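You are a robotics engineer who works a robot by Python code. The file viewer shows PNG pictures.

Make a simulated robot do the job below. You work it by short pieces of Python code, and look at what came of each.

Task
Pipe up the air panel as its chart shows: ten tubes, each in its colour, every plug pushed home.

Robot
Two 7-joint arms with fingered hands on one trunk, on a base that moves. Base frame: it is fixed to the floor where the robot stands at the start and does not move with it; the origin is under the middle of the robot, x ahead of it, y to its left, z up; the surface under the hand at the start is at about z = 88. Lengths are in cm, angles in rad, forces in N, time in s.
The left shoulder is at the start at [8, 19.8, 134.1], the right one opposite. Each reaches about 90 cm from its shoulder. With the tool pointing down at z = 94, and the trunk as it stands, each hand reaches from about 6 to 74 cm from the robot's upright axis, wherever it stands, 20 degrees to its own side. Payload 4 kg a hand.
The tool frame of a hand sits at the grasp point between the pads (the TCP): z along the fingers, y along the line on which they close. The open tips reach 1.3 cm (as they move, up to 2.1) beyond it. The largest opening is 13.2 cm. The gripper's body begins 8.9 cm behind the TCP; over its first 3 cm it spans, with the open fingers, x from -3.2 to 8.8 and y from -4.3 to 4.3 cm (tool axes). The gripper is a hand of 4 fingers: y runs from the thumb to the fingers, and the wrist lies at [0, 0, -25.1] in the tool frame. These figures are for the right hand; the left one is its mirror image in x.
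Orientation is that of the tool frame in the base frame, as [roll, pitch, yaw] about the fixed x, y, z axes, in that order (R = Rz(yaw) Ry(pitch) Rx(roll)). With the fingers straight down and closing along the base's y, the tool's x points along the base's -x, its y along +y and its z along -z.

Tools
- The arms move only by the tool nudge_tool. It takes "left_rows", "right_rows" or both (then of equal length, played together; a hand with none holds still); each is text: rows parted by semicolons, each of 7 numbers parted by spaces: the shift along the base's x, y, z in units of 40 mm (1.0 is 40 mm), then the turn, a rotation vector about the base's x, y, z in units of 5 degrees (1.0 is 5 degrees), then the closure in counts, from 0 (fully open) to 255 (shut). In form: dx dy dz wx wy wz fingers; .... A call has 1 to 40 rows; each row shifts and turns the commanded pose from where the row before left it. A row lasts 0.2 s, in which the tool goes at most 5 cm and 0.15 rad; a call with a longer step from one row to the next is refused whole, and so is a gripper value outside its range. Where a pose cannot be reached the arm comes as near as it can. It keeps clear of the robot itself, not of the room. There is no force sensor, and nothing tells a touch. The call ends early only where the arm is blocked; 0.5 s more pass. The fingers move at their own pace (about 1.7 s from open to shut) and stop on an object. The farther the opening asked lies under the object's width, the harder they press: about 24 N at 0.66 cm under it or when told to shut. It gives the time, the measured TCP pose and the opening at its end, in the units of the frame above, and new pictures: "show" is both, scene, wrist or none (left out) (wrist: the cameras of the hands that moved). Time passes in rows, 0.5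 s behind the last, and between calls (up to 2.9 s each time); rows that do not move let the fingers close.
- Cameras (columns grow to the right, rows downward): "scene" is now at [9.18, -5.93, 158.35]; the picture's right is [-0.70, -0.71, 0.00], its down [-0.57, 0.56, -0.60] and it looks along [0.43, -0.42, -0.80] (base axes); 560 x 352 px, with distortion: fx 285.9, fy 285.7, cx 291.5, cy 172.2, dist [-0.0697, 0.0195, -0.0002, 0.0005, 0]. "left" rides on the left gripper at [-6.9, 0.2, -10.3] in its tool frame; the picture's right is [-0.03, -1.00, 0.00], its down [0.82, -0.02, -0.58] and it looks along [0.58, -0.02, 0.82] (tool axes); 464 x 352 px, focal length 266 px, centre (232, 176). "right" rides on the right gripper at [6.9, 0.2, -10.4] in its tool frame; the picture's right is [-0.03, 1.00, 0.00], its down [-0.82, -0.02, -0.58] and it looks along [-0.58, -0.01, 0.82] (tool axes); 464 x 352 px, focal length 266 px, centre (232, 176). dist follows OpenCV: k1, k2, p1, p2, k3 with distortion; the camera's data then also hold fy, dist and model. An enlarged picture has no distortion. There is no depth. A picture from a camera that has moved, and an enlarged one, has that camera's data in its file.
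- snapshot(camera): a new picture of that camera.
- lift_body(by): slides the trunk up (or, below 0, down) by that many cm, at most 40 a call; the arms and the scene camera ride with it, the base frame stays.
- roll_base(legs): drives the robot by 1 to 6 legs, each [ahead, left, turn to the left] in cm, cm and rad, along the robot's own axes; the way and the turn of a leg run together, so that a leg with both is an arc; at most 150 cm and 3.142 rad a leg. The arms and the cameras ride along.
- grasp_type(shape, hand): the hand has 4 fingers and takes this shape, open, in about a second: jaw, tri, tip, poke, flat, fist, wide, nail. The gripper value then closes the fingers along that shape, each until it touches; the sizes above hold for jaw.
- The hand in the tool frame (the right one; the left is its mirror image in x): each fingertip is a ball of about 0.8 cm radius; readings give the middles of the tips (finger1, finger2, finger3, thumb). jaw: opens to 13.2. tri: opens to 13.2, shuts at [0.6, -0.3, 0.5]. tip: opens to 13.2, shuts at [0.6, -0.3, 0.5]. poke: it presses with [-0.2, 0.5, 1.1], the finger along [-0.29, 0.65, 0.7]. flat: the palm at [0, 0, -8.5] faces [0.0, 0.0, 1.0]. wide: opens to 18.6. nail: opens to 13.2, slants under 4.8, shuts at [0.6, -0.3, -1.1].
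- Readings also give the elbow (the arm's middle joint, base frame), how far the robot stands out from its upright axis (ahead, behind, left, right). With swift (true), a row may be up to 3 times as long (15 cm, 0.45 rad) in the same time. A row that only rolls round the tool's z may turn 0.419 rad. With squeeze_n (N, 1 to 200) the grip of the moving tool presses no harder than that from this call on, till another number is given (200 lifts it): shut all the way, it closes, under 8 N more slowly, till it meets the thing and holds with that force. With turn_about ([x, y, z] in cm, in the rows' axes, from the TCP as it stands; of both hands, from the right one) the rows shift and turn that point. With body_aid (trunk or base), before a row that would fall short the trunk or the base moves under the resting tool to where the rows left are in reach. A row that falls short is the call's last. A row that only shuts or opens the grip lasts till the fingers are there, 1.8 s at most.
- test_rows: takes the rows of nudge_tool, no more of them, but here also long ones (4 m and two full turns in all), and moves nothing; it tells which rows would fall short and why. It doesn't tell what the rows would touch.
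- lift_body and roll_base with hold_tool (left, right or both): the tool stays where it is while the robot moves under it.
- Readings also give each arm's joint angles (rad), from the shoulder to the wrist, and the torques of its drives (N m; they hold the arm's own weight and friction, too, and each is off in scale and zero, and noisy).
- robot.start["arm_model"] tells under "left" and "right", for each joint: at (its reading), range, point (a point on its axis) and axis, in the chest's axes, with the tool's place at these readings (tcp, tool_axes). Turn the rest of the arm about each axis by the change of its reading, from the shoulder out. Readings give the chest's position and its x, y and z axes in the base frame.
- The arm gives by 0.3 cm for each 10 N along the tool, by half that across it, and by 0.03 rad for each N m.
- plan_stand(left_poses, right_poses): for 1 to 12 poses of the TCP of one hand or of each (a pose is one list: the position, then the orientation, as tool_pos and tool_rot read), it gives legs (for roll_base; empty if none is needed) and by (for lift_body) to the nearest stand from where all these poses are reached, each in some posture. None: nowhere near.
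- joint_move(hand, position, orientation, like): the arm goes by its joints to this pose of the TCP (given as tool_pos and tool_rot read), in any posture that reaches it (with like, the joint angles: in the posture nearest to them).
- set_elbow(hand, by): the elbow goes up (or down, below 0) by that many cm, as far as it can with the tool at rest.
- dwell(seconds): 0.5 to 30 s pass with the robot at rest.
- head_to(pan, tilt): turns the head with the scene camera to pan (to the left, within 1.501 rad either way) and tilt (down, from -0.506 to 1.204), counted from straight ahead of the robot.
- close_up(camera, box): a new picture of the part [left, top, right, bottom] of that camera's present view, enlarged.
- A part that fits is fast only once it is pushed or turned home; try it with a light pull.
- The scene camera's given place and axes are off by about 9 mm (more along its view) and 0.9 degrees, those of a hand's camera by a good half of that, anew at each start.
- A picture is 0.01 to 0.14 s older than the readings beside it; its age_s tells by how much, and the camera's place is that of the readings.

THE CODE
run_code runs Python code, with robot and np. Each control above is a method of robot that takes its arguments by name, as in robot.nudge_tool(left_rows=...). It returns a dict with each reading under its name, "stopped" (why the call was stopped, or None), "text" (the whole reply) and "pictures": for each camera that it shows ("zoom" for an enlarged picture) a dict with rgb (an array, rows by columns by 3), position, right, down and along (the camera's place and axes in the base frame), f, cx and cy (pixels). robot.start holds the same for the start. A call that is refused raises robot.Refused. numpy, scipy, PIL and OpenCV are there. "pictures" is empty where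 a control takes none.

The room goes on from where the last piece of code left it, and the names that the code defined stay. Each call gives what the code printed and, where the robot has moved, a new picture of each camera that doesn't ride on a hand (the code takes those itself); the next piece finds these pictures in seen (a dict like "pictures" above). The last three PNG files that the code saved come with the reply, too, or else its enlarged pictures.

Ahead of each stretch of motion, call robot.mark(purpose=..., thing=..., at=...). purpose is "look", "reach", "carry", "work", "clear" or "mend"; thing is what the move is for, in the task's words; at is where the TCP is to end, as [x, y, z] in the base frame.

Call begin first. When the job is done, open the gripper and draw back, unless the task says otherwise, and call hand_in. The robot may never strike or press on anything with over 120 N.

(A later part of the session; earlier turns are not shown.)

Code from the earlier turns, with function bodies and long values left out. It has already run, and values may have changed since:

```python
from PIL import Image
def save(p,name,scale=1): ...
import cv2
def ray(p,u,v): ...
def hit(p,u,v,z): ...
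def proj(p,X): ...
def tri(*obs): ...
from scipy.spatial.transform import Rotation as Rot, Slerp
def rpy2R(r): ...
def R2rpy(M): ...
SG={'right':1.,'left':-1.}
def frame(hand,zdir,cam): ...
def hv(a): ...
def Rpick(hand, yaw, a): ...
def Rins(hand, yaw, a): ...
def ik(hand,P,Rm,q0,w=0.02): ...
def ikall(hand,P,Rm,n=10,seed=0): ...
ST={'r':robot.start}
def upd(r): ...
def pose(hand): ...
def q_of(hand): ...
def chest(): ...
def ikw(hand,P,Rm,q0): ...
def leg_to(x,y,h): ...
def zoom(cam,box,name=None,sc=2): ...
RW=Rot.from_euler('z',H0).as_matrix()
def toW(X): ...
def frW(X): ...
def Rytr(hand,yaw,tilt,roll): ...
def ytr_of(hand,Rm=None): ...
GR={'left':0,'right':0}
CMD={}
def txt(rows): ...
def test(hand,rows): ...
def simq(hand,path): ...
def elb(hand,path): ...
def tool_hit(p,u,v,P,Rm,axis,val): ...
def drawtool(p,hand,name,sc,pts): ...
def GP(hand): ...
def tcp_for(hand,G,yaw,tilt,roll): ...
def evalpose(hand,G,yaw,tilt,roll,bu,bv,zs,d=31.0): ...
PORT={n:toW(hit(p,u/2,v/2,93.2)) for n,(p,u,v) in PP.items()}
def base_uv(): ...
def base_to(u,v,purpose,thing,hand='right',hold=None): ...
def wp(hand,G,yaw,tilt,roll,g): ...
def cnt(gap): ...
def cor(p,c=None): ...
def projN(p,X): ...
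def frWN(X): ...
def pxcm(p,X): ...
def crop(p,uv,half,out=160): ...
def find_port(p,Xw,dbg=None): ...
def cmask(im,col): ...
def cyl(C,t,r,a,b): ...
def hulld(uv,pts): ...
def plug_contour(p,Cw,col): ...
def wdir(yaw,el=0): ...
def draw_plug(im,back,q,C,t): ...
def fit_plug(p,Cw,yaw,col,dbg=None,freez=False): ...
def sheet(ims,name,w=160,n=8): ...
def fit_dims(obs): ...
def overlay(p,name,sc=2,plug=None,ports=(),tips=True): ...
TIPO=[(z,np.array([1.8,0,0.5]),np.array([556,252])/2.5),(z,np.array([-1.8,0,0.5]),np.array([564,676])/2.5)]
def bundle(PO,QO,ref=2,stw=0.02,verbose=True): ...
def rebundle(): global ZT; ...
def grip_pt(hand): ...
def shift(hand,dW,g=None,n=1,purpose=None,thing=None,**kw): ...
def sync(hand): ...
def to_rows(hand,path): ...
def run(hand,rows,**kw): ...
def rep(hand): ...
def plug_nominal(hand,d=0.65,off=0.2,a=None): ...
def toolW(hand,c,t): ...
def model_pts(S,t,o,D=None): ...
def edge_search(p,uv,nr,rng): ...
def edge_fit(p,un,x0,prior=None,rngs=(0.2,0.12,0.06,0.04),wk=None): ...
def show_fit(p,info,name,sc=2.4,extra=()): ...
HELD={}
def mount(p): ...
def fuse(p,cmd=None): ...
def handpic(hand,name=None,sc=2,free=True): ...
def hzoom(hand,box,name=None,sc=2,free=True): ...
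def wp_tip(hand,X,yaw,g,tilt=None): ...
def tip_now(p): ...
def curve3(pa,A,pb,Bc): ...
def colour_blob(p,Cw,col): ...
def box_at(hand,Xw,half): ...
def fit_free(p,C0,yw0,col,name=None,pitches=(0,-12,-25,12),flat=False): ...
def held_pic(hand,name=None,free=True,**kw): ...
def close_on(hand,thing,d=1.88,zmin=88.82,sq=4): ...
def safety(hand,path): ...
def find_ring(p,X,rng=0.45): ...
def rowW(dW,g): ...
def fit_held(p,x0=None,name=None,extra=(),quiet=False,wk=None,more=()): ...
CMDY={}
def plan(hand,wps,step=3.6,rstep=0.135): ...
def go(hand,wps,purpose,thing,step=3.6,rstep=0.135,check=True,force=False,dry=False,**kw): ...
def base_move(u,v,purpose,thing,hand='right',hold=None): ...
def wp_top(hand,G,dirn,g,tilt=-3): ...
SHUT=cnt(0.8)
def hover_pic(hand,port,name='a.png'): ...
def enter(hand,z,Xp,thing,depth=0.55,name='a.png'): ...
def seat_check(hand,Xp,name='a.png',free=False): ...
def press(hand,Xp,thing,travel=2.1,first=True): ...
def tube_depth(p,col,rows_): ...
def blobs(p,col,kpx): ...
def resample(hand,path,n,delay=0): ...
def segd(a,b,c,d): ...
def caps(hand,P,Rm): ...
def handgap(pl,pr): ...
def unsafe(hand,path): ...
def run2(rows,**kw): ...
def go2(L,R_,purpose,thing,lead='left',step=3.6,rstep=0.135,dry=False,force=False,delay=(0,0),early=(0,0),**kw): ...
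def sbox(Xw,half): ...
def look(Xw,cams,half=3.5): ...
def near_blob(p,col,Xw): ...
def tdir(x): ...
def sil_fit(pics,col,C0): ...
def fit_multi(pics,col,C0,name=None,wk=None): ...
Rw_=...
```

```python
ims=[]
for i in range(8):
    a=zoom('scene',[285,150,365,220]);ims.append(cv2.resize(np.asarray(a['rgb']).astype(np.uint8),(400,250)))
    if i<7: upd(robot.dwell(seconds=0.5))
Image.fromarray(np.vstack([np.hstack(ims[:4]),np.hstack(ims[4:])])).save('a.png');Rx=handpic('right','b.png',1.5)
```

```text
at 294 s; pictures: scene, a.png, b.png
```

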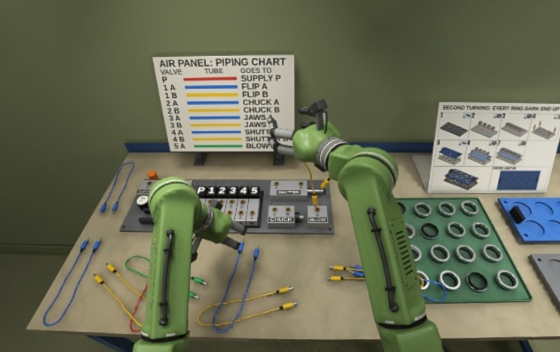

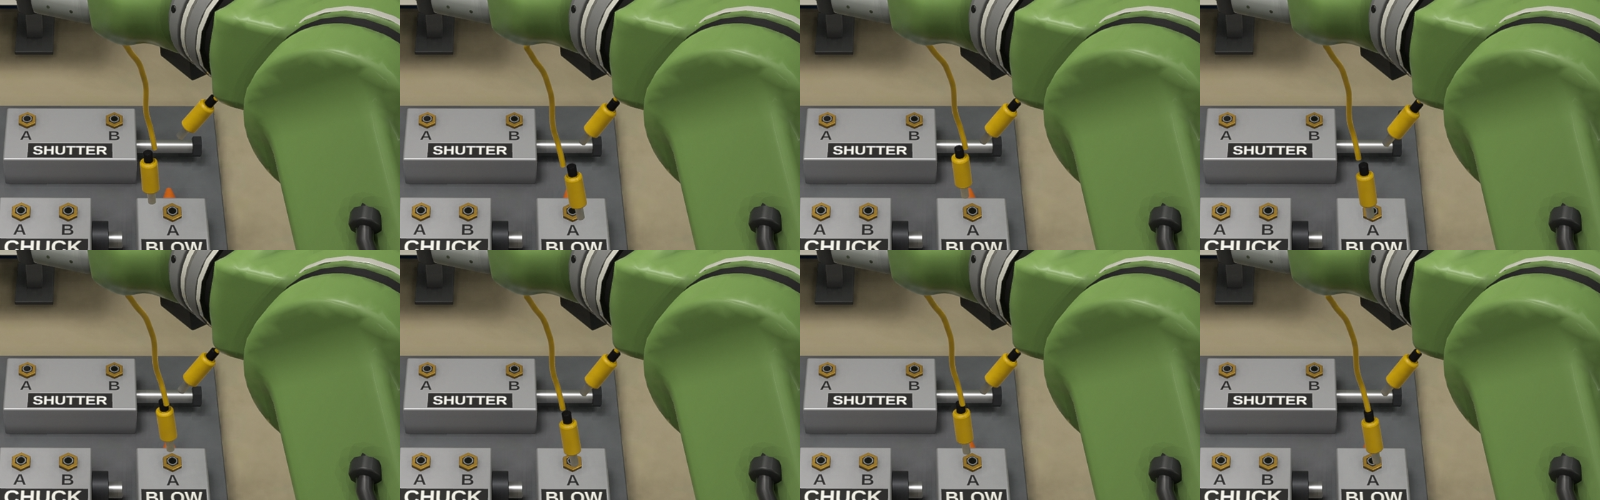

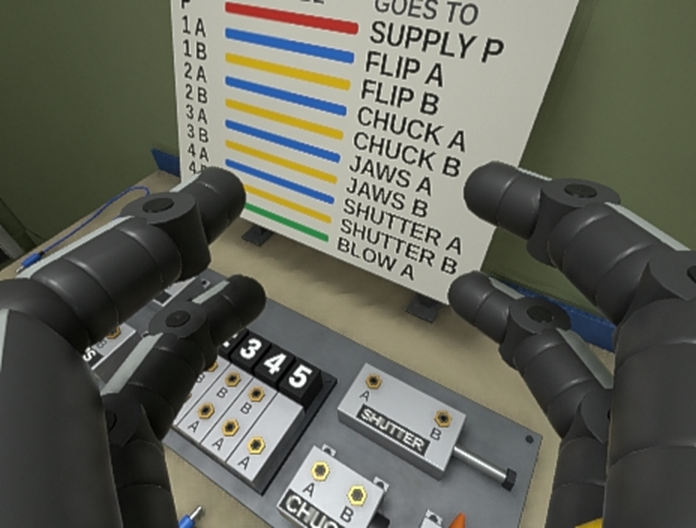

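```python
def seed3(p,uv_full_frac,dist):
    o,d=ray(cor(p),*uv_full_frac);return toW(o+d*dist)
a=zoom('scene',[295,165,355,215],'b.png',1.5);print([(b[0].round(),b[1]) for b in blobs(a,'y',30)])
bl=max(blobs(a,'y',30),key=lambda b:b[0][1]);C0=seed3(a,bl[0],76);print(C0)
S,t=fit_multi([a],'y',C0,'a.png')
def resample(hand,path,n,delay=0,ease=False):
    P0,R0=CMD[hand];full=[(P0,R0,GR[hand])]+list(path);m=len(path);out=[(P0,R0,GR[hand])]*delay;k=n-delay
    sl=Slerp(np.arange(m+1),Rot.from_matrix(np.array([x[1] for x in full])));Ps=np.array([x[0] for x in full])
    for i in range(1,k+1):
        f=i/k
        if ease: f=f-np.sin(2*np.pi*f)/(2*np.pi)
        t=min(m,f*m);out.append((np.array([np.interp(t,np.arange(m+1),Ps[:,j]) for j in range(3)]),sl(t).as_matrix(),full[max(1,int(np.ceil(t-1e-9)))][2]))
    return out
def go2(L,R_,purpose,thing,lead='left',step=3.6,rstep=0.135,dry=False,force=False,delay=(0,0),early=(0,0),ease=(0,0),nmin=0,**kw):
    W_={h:w for h,w in (('left',L),('right',R_)) if w is not None};paths={h:plan(h,W_[h],step,rstep) for h in W_};HH=('left','right');dl=dict(zip(HH,delay));ea=dict(zip(HH,early));es=dict(zip(HH,ease))
    n=max([nmin]+[int(len(paths[h])*(1.6 if es[h] else 1))+dl[h]+ea[h] for h in paths])
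    paths={h:resample(h,paths[h],n-ea[h],dl[h],es[h]) for h in paths};paths={h:paths[h]+[paths[h][-1]]*ea[h] for h in paths}
    pp={h:paths.get(h,[(*CMD[h],0)]*n) for h in HH}
    gap=[handgap(a,b) for a,b in zip(pp['left'],pp['right'])];us={h:unsafe(h,paths[h]) for h in paths}
    dist=[np.linalg.norm(a[0]-b[0]) for a,b in zip(pp['left'],pp['right'])]
    if dry or ((any(u[0] for u in us.values()) or min(gap)<1.5) and not force):
        print('rows',n,'hand gap',np.round(gap[::max(1,n//8)]+gap[-1:]),'min %.1f'%min(gap),'tcp dist',np.round(dist[::max(1,n//8)]+dist[-1:]))
        for h in us: s_=us[h][1];print(h,us[h][0],'D,out,ex,ey,ez,bend\n',np.r_[s_[::max(1,n//4)],s_[-1:]].round(0))
        return None
    rows={h:to_rows(h,paths[h]) for h in paths}
    t=robot.test_rows(**{h+'_rows':txt(rows[h][:40]) for h in rows})['text']
    if not t.startswith('every row is in reach'): print('TEST:',t);return None
    if lead not in paths: lead=list(paths)[0]
    robot.mark(purpose=purpose,thing=thing,at=[round(float(x),1) for x in paths[lead][-1][0]])
    r=run2(rows if len(rows)==2 else {list(rows)[0]:list(rows.values())[0]},**kw) if len(rows)==2 else run(lead,rows[lead],**kw)
    for h in W_: CMDY[h]=list(W_[h][-1][3:6]);rep(h)
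    return r
```

```text
[(array([279., 135.]), np.int32(1955)), (array([214., 249.]), np.int32(1842))]
[ 61.96 -27.25 103.01]
shoulder [ 63.88 -27.67  99.31] axis [-0.1  -0.15 -0.98] tip [ 63.75 -27.85  98.05] lean 10 cam shifts
at 297 s; pictures: b.png, a.png
```

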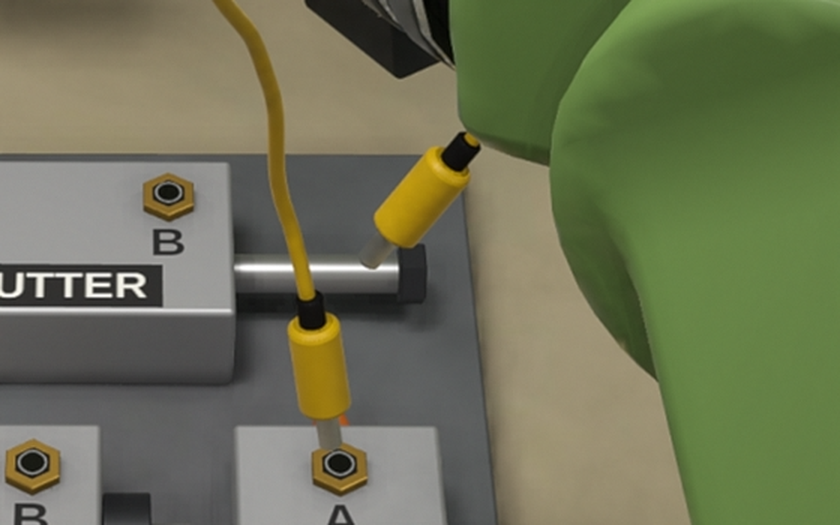

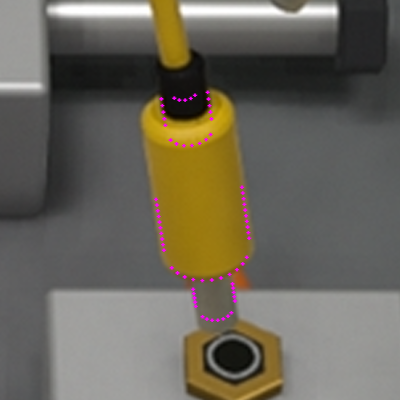

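```python
def Rgrab(hand,t,yaw,a):
    h=wdir(yaw);h=h-t*(h@t);h/=np.linalg.norm(h);a=np.radians(a);z=np.cos(a)*t+np.sin(a)*h;c=np.sin(a)*t-np.cos(a)*h
    return frame(hand,RW@z,RW@c)
def wp_grab(hand,S,t,yaw,a,g,d=1.9,back=0,up=0):
    y=ytr_of(hand,Rgrab(hand,t,yaw,a));return wp(hand,S-d*t-back*wdir(yaw)+[0,0,up],*y,g)
t0=np.array([-0.3,-0.15,-0.94]);S0=np.array([62.6,-27.6,99.8])
for yw,a_ in ((-70,35),(-85,35),(-85,42)):
    w=wp_grab('left',S0,t0,yw,a_,cnt(3));print(np.round(w,1))
    go2([wp_grab('left',S0,t0,yw,a_,cnt(3),back=6),w],None,'reach','x',dry=True)
```

```text
[ 62.4 -25.8 100.9 -93.7  41.4 149.6 197. ]
rows 12 hand gap [18. 18. 18. 17. 17. 16. 14. 12. 10.  8.  6.  5.  5.] min 5.1 tcp dist [31. 31. 30. 29. 28. 27. 26. 25. 25. 24. 25. 25. 25.]
left False D,out,ex,ey,ez,bend
 [[ 36.   8.  15.  20. 107. 102.]
 [ 39.  10.  17.  21. 108. 101.]
 [ 47.  15.  23.  21. 111. 103.]
 [ 53.  21.  28.  18. 115.  96.]
 [ 55.  22.  30.  16. 116.  91.]]
[  62.8  -25.7  100.8 -104.2   45.3  153.7  197. ]
rows 13 hand gap [18. 18. 19. 19. 18. 18. 17. 16. 14. 12.  9.  7.  6.  6.] min 6.3 tcp dist [31. 31. 30. 30. 29. 28. 27. 26. 25. 25. 24. 24. 25. 25.]
left False D,out,ex,ey,ez,bend
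 [[ 36.   8.  15.  20. 107. 102.]
 [ 40.  11.  18.  21. 108. 100.]
 [ 49.  17.  24.  22. 112. 103.]
 [ 57.  24.  32.  20. 119.  99.]
 [ 59.  26.  33.  16. 121.  91.]
 [ 59.  26.  33.  16. 121.  91.]]
[  62.7  -25.8  100.6 -100.2   51.6  156.3  197. ]
rows 13 hand gap [18. 19. 19. 19. 19. 19. 18. 17. 15. 13. 11.  9.  9.  9.] min 8.6 tcp dist [31. 31. 30. 30. 29. 28. 27. 27. 25. 25. 25. 25. 25. 25.]
left False D,out,ex,ey,ez,bend
 [[ 36.   8.  15.  20. 107. 101.]
 [ 40.  10.  17.  21. 108.  98.]
 [ 48.  16.  23.  22. 111. 101.]
 [ 57.  23.  31.  21. 118.  98.]
 [ 58.  25.  32.  17. 120.  89.]
 [ 58.  25.  32.  17. 120.  89.]]
at 297 s; pictures: none, as the robot has not moved
```

```python
r=go2([wp_grab('left',S0,t0,-60,33,cnt(3),back=4)],None,'reach','yellow plug')
Lx=handpic('left','a.png',1.5);zs=zoom('scene',[260,140,370,230],'b.png',1.5)
```

```text
left t 299.3 grip [ 61.19 -23.66 101.37] ytr [-88.4  36.8 145.7] gap 3.03 meas-cmd [ 0.02  0.19 -0.21] tq [0.93, 13.83, 11.94, 5.7, 0.75, 0.5, 0.03]
at 301 s; pictures: scene, a.png, b.png
```

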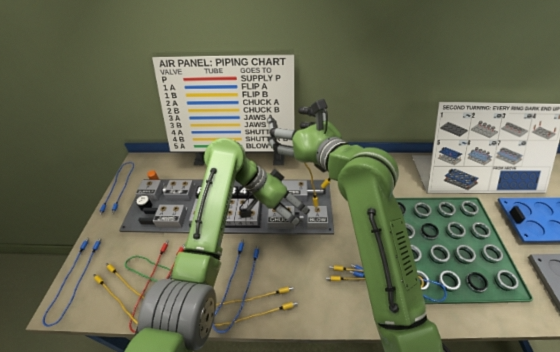

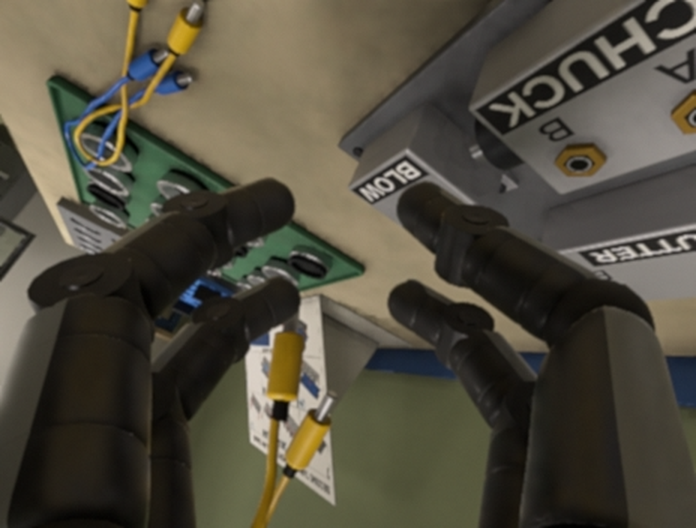

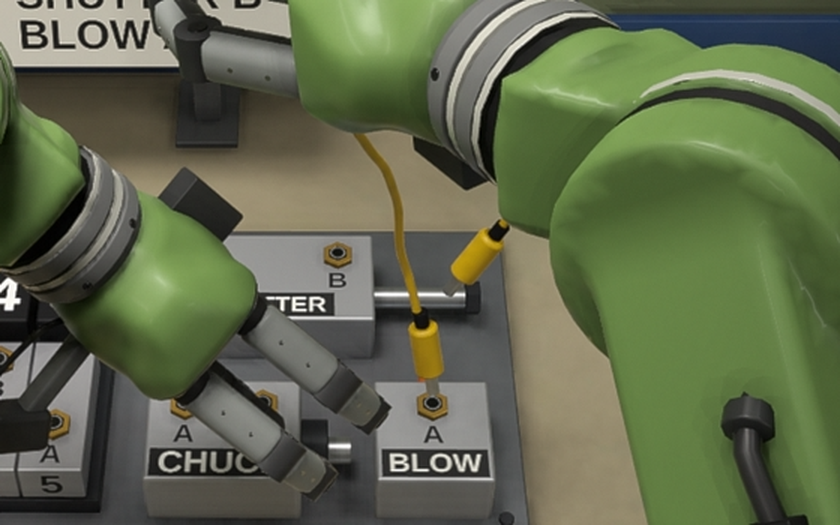

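```python
C0=toW(tri((cor(Lx),286/1.5,365/1.5),(cor(zs),427/1.5,348/1.5))[0]);print(C0)
ser=[]
for i in range(3):
    ser.append(look(C0,['left','scene'],3))
    if i<2: upd(robot.dwell(seconds=0.5))
fs=[fit_multi(p,'y',C0,'a.png') for p in ser]
```

```text
[ 61.52 -27.41 103.9 ]
shoulder [ 61.   -27.37 102.67] axis [-0.26 -0.14 -0.95] tip [ 60.66 -27.55 101.45] lean 17 cam shifts [-0.   -0.    0.    0.03  0.05 -0.02]
shoulder [ 60.97 -27.41 102.7 ] axis [-0.26 -0.15 -0.95] tip [ 60.63 -27.6  101.48] lean 17 cam shifts [-0.   -0.    0.    0.02  0.06 -0.02]
shoulder [ 60.88 -27.75 102.72] axis [-0.27 -0.16 -0.95] tip [ 60.53 -27.95 101.51] lean 18 cam shifts [-0.   -0.    0.    0.09  0.06 -0.13]
at 307 s; pictures: scene, a.png
```

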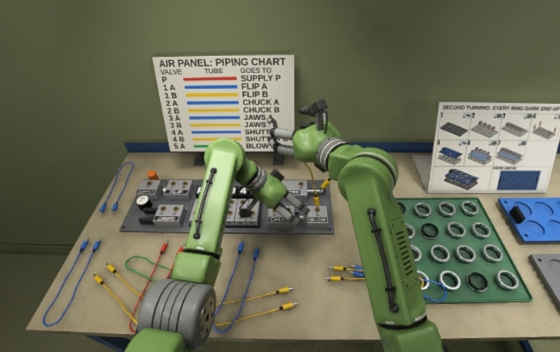

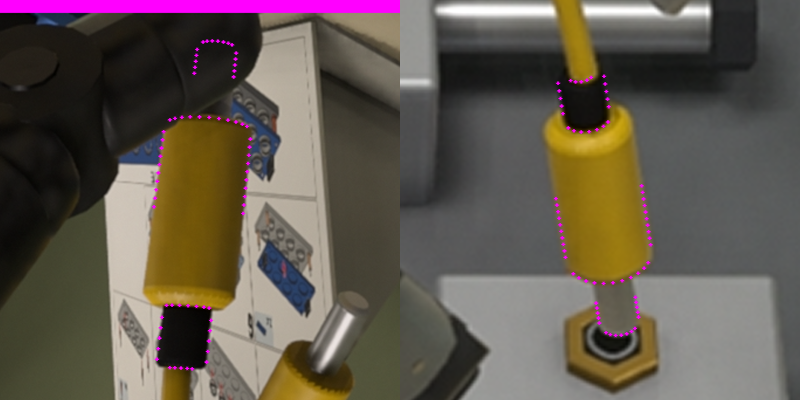

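```python
S0=np.mean([f[0] for f in fs],0);t0=np.mean([f[1] for f in fs],0);t0/=np.linalg.norm(t0)
W_=[wp_grab('left',S0,t0,-62,35,cnt(3),back=2.6),wp_grab('left',S0,t0,-62,35,cnt(2.4))]
go2(W_,None,'reach','x',dry=True)
r=go2(W_,None,'reach','yellow plug',step=1.5)
def intool(p,S,t):
    hand=p['hand'];s=p['R'].T@(frW(S)-p['P'])-GP(hand);tt=p['R'].T@RW@t;a=np.arctan2(tt[0]*SG[hand],tt[2]);b=np.arcsin(tt[1])
    n=np.array([np.cos(a)*SG[hand],0,-np.sin(a)]);d=(s[0]*tt[0]+s[2]*tt[2])/(1-tt[1]**2)
    x=np.array([d,-s@n,s[1]-d*tt[1],np.degrees(a)/30,np.degrees(b)/30]);print('in tool: d %.2f off %.2f y %.2f a %.1f b %.1f'%(*x[:3],x[3]*30,x[4]*30));return x
if r:
    ser=[]
    for i in range(3):
        ser.append(look(S0-1.3*t0,['left'],3))
        if i<2: upd(robot.dwell(seconds=0.5))
    for p in ser: fit_held(p[0],intool(p[0],S0,t0),'a.png')
```

```text
rows 2 hand gap [5. 3. 3.] min 2.9 tcp dist [22. 22. 22.]
left False D,out,ex,ey,ez,bend
 [[ 48.  18.  26.  17. 113.  98.]
 [ 50.  19.  27.  16. 114.  95.]
 [ 50.  19.  27.  16. 114.  95.]]
left t 308.2 grip [ 61.52 -26.98 104.49] ytr [-85.   39.1 151.3] gap 2.35 meas-cmd [ 0.07  0.25 -0.02] tq [0.49, 14.1, 12.18, 5.44, 0.75, 0.72, -0.02]
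in tool: d 1.94 off 0.25 y 0.22 a 35.0 b -0.0
held: d 1.89 off 0.76 y 0.11 a 37.4 b -0.5 score 55
in tool: d 1.95 off 0.25 y 0.23 a 35.0 b 0.0
held: d 1.87 off 0.73 y 0.08 a 36.6 b -0.6 score 56
in tool: d 1.95 off 0.25 y 0.23 a 35.0 b 0.0
held: d 2.05 off 0.18 y 0.41 a 39.4 b 0.3 score 55
at 313 s; pictures: scene, a.png
```

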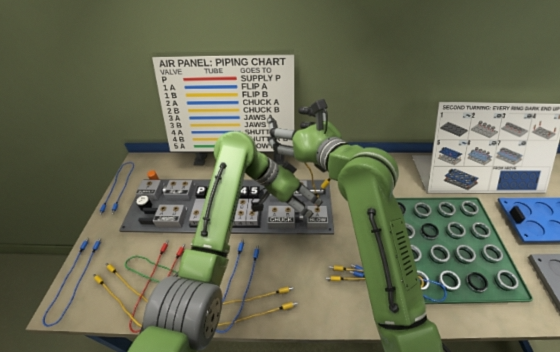

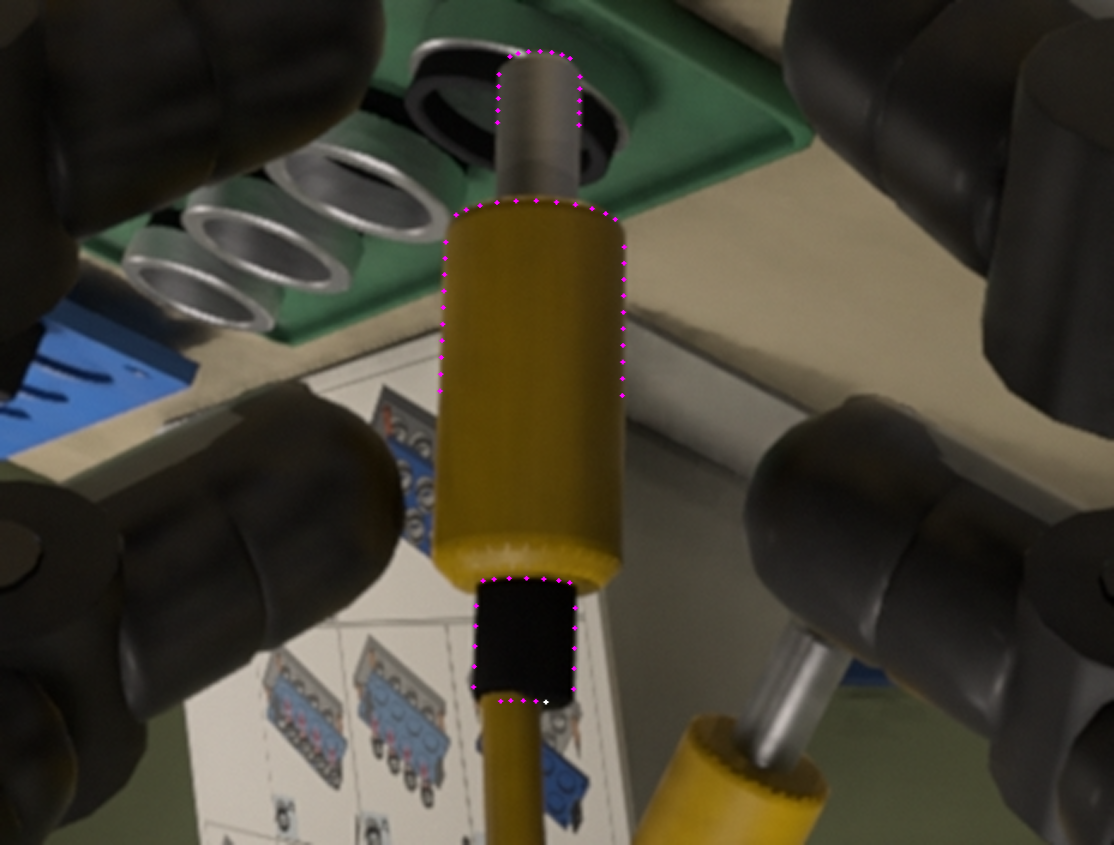

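```python
def centre(hand,x,d=1.9,y=0.0):
    a=np.radians(x[3]*30);t=np.array([np.sin(a)*SG[hand],0,np.cos(a)]);n=np.array([np.cos(a)*SG[hand],0,-np.sin(a)])
    return CMD[hand][1]@((x[0]-d)*t-x[1]*n+np.array([0,x[2]-y,0]))
dv=centre('left',[1.96,0.45,0.25,38/30],y=0.38)
robot.mark(purpose='reach',thing='yellow plug',at=list((CMD['left'][0]+dv).round(1)))
run('left',[np.r_[dv/4,0,0,0,GR['left']],np.r_[0,0,0,0,0,0,cnt(1.7)]]);rep('left')
ser=[]
for i in range(3):
    upd(robot.dwell(seconds=0.5));ser.append(hzoom('left',[160,125,294,245]))
for p in ser: fit_held(p,[1.9,0,0.2,38/30,0],'a.png')
print(ST['r']['left_fingertips'])
```

```text
left t 314.5 grip [ 61.62 -27.25 104.29] ytr [-84.7  39.1 151.4] gap 1.86 meas-cmd [-0.12  0.32 -0.1 ] tq [0.31, 14.22, 11.99, 5.32, 0.93, 0.55, -0.01]
held: d 1.84 off 0.06 y 0.33 a 38.7 b -0.3 score 59
held: d 1.86 off -0.08 y 0.36 a 38.2 b -0.1 score 59
held: d 1.85 off -0.04 y 0.34 a 38.2 b -0.2 score 58
[[-1.86, 1.61, 0.51], [1.8, 1.56, 0.45], [1.83, -1.63, 0.45], [-1.8, -1.79, 0.47]]
at 317 s; pictures: scene, a.png
```

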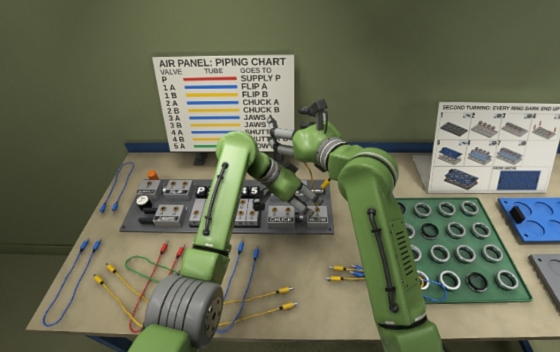

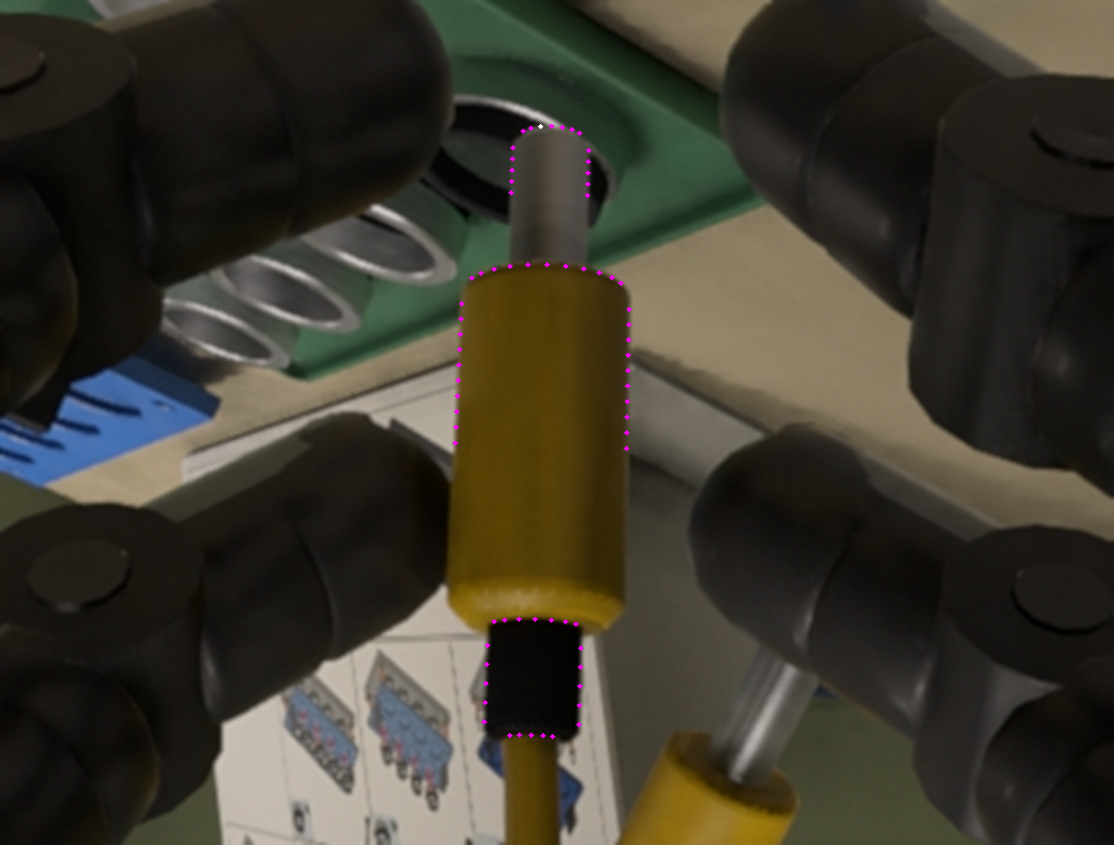

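```python
p=ser[-1];q=cor(p)
for t_,uv in ((np.array([1.8,0,0.5]),np.array([572,521])/2.4),(np.array([-1.8,0,0.5]),np.array([587.5,96])/2.4)):
    X=p['P']+p['R']@t_;print(projN(q,X)[0]*2.4,uv*2.4);TIPO.append((p,t_,uv))
keep={k:v.copy() for k,v in PORT.items()};rebundle();ZT=88.66
fit_held(p,[1.9,0,0.2,38/30,0]);overlay(p,'a.png',2.4)
```

```text
[584.24 526.73] [572. 521.]
[597.18  91.77] [587.5  96. ]
left [ 0.18 -0.3  -0.09] [ 0.11 -0.26 -0.36] +- [0.03 0.06 0.08] [0.1  0.09 0.13]
right [-0.14 -0.14  0.74] [ 0.2  -0.28 -0.24] +- [0.02 0.03 0.04] [0.07 0.05 0.05]
scene [ 0.99 -0.26 -1.5 ] [-0.1  -0.49  0.4 ] +- [0.12 0.12 0.06] [0.07 0.07 0.03]
port z 93.13 plug z 88.82 +- [0.04 0.06] rms 0.022 max 0.13
held: d 1.84 off -0.01 y 0.27 a 38.2 b -0.1 score 58
at 317 s; pictures: a.png
```

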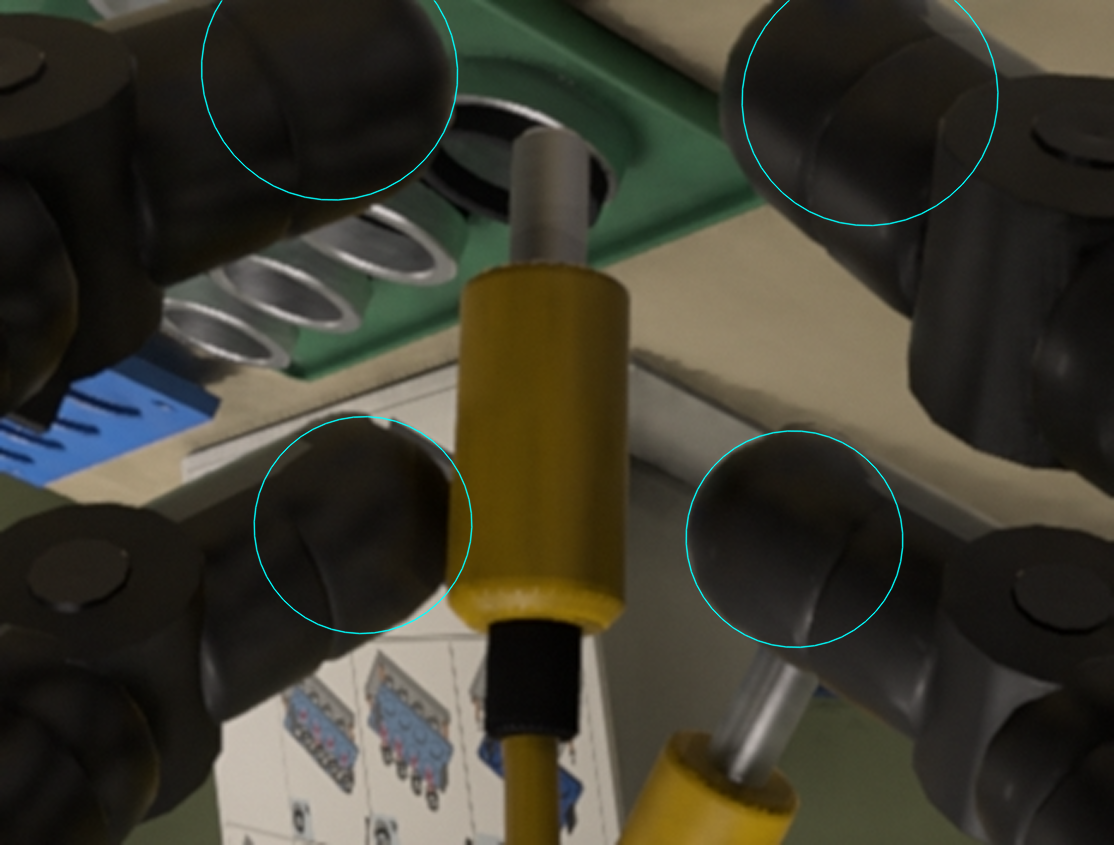

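```python
HB={'left':[158,115,292,235],'right':[172,115,306,235]}
Lw_=[wp('left',[60.5,-26,107],-70,44,165,SHUT)]
Rw_=[wp('right',[67,-31,118],30,55,0,cnt(7)),wp('right',[62,-38.5,102],30,8,0,cnt(7))]
GR['left']=SHUT;go2(Lw_,Rw_,'clear','x',dry=True,ease=(1,0),delay=(4,0));GR['left']=cnt(1.7)
robot.mark(purpose='reach',thing='yellow plug',at=list(CMD['left'][0].round(1)))
run('left',[np.r_[0,0,0,0,0,0,SHUT]],squeeze_n=3);rep('left');z1=hzoom('left',HB['left'])
r=go2(Lw_,Rw_,'clear','yellow tube',lead='right',ease=(1,0),delay=(4,0),step=2.6,squeeze_n=3)
z2=hzoom('left',HB['left']);zs=zoom('scene',[250,140,410,280],'b.png',2)
fit_held(z1,HELD['left']['x']);fit_held(z2,HELD['left']['x'],'a.png')
```

```text
rows 12 hand gap [4. 5. 7. 8. 8. 8. 8. 8. 8. 8. 7. 7. 7.] min 3.6 tcp dist [22. 20. 19. 18. 17. 16. 15. 14. 14. 14. 14. 14. 14.]
left False D,out,ex,ey,ez,bend
 [[ 50.  20.  27.  16. 114.  94.]
 [ 50.  20.  27.  16. 114.  94.]
 [ 49.  18.  26.  16. 113.  94.]
 [ 45.  16.  23.  17. 111.  91.]
 [ 44.  15.  23.  17. 111.  91.]]
right False D,out,ex,ey,ez,bend
 [[ 35.  13.  20.  18. 109.  62.]
 [ 38.  17.  25.  20. 112.  85.]
 [ 43.  20.  27.  21. 114.  99.]
 [ 47.  21.  29.  20. 115. 106.]
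 [ 50.  21.  29.  19. 115. 107.]]
left t 317.6 grip [ 61.62 -27.24 104.3 ] ytr [-84.7  39.1 151.4] gap 0.68 meas-cmd [-0.13  0.33 -0.09] tq [0.3, 14.64, 11.55, 5.22, 0.78, 0.6, 0.0]
left t 320.9 grip [ 60.54 -25.72 106.93] ytr [-70.   43.8 164.7] gap 0.69 meas-cmd [ 0.03  0.28 -0.06] tq [-0.2, 11.47, 11.66, 5.53, 0.86, 0.58, 0.01]
right t 320.9 grip [ 62.   -38.17 102.18] ytr [29.8  7.8  0.2] gap 7.02 meas-cmd [-0.    0.34  0.17] tq [-0.75, 14.97, 12.9, 6.5, 0.07, 0.11, 0.0]
held: d 1.80 off -0.07 y 0.00 a 38.6 b -0.9 score 62
held: d 2.29 off 1.62 y 0.06 a 26.4 b -5.8 score 20
at 322 s; pictures: scene, b.png, a.png
```

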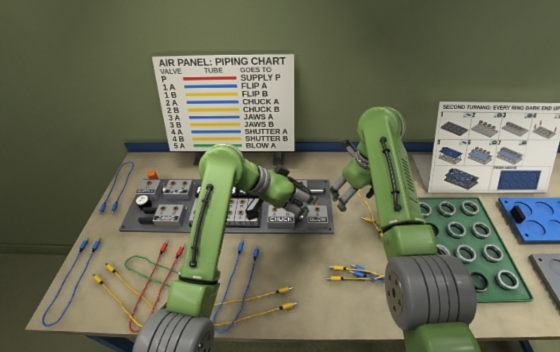

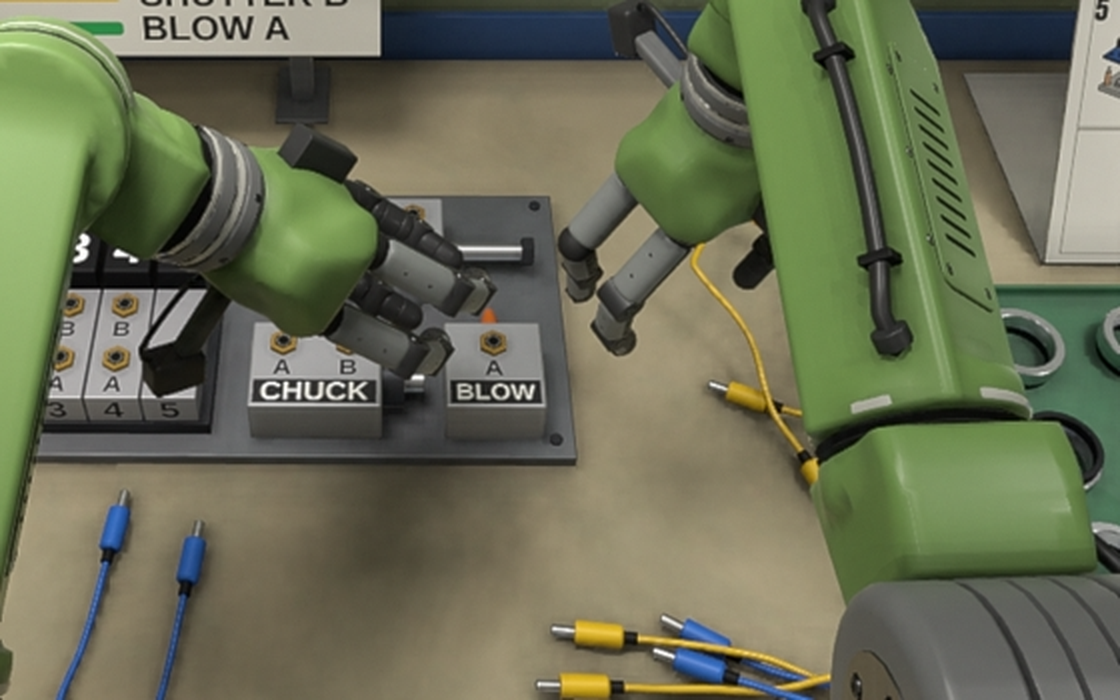

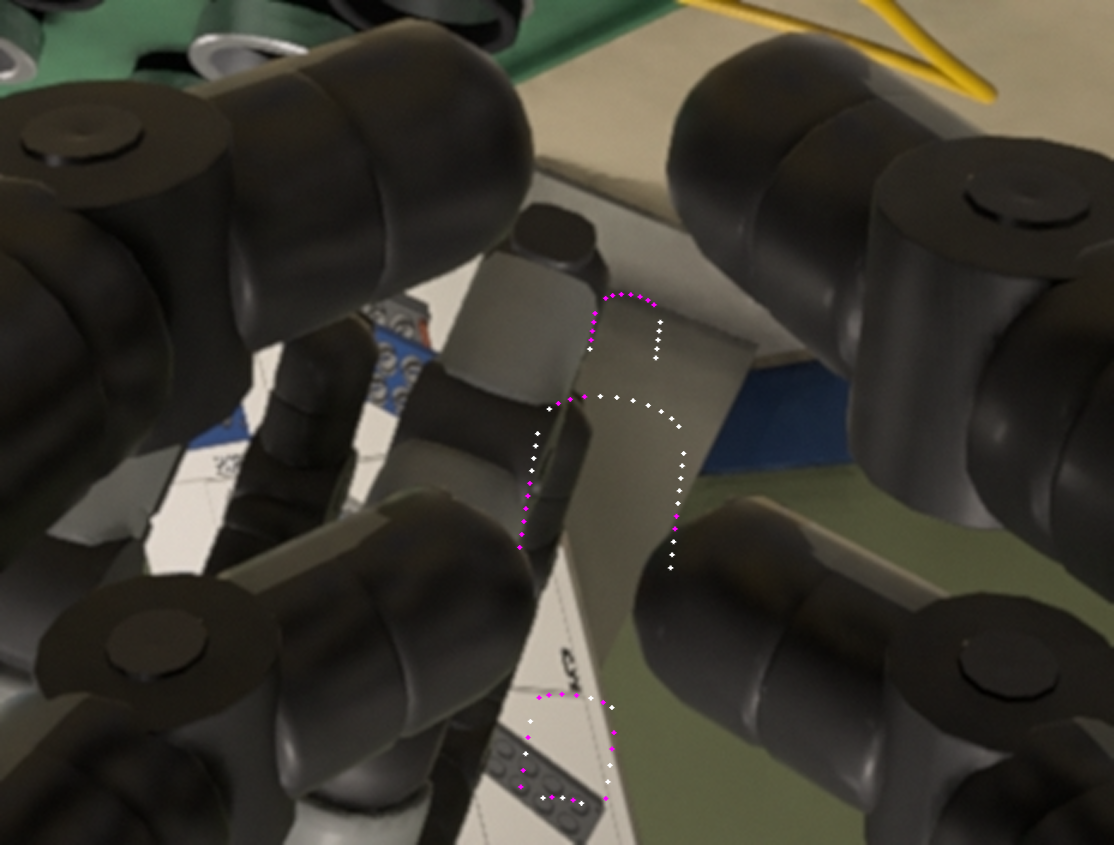

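```python
save(z1,'a.png',1.5);Lx=handpic('left','b.png',2.4);Rx=handpic('right','c.png',2.4)
print(ST['r']['right_fingertips'])
```

```text
[[1.81, 4.23, 0.44], [-1.86, 4.27, 0.56], [-1.9, -4.34, 0.5], [1.93, -4.36, 0.54]]
at 322 s; pictures: a.png, b.png, c.png
```

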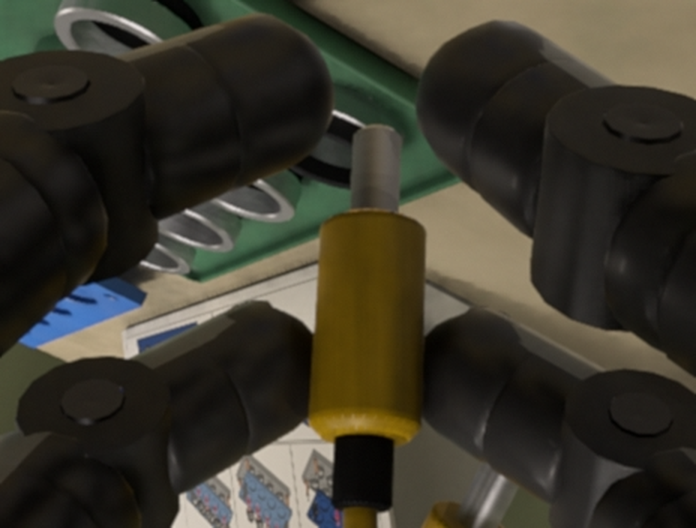

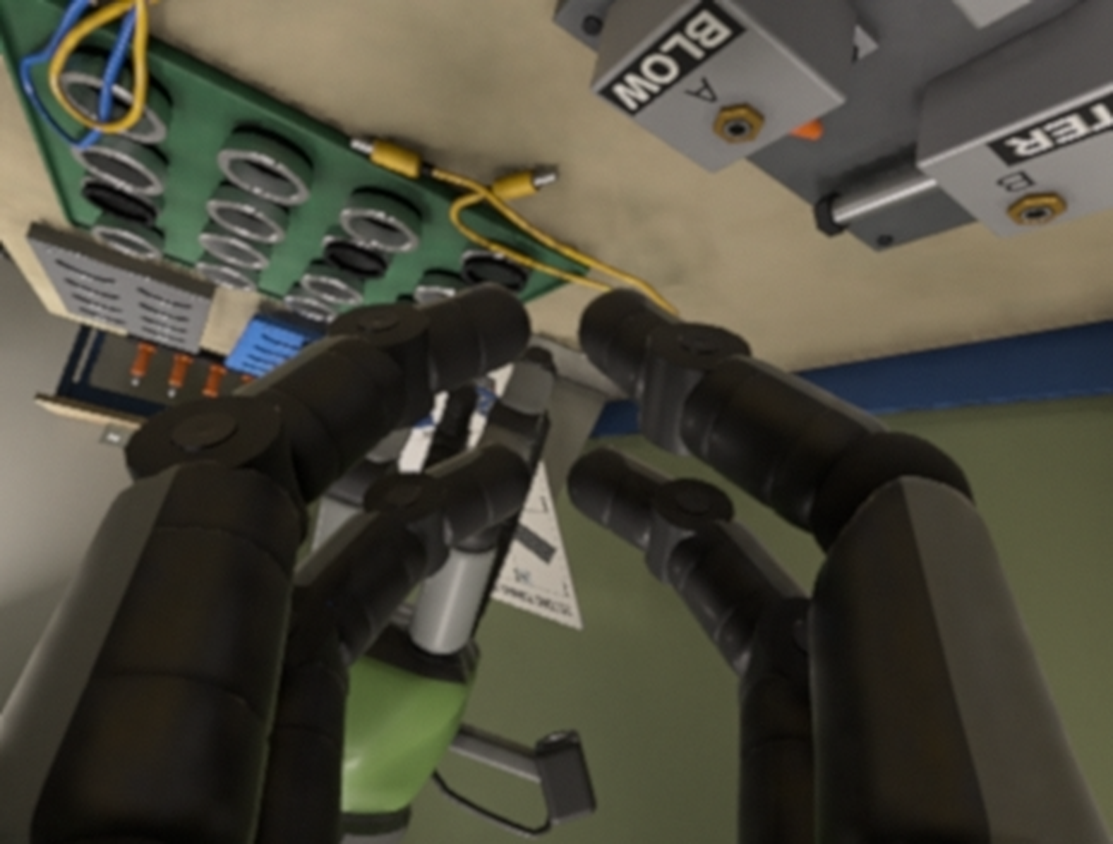

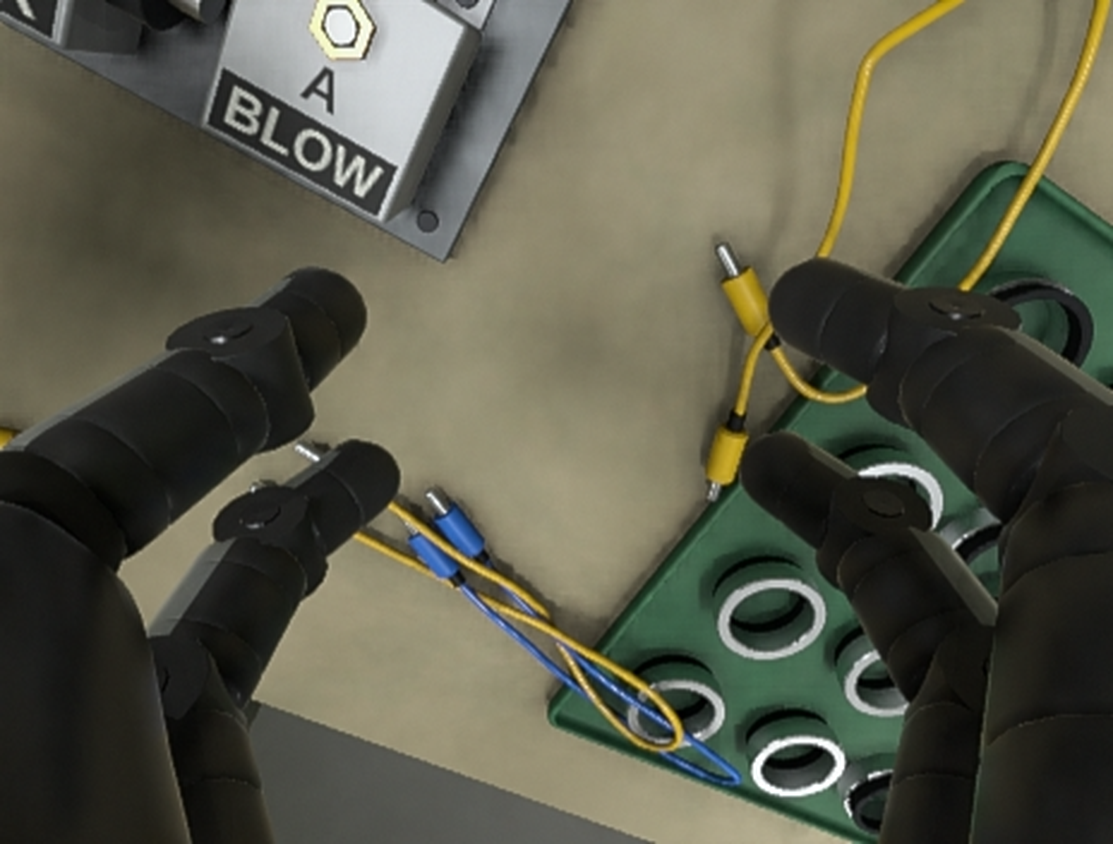

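```python
q=cor(Rx);A0=toW(hit(q,745/2.4,303/2.4,ZT));B0=toW(hit(q,727/2.4,455/2.4,ZT));print(A0,B0)
zr=hzoom('right',[280,80,400,220],'a.png',2.2);zl=hzoom('left',[135,45,295,135],'b.png',2.2)
dbg=[];print(fit_plug(zr,A0,55,'y',dbg),fit_plug(zl,A0,55,'y',dbg));sheet(dbg,'c.png',w=240)
print('ring',[toW(hit(q,u/2.4,v/2.4,z)) for u,v,z in ((885,490,90.6),(772,617,90.6),(1035,322,90.6))],'rim',[toW(hit(q,u/2.4,v/2.4,89)) for u,v in ((550,712),(790,412),(1000,165))])
print(tri((cor(Lx),380/2.4,226/2.4),(q,885/2.4,493/2.4)),toW(tri((cor(Lx),263/2.4,174/2.4),(q,772/2.4,617/2.4))[0]))
```

```text
[ 65.04 -44.55  88.66] [ 59.02 -47.99  88.66]
(array([ 65.15, -44.75,  88.66]), np.float64(60.99941529083736), np.float64(-0.027205183099940328), np.float64(0.02028863674795505)) (array([ 65.29, -45.3 ,  88.66]), np.float64(67.88002500411903), np.float64(-0.027624869415399794), np.float64(0.06595980959459054))
ring [array([ 61.54, -53.75,  90.6 ]), array([ 53.52, -53.97,  90.6 ]), array([ 69.82, -53.54,  90.6 ])] rim [array([ 40.83, -48.87,  89.  ]), array([ 62.15, -48.91,  89.  ]), array([ 73.48, -49.31,  89.  ])]
(array([ 37.6 , -98.56,  89.64]), [0.3, 0.3]) [ 53.26 -54.33  90.15]
at 322 s; pictures: a.png, b.png, c.png
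```

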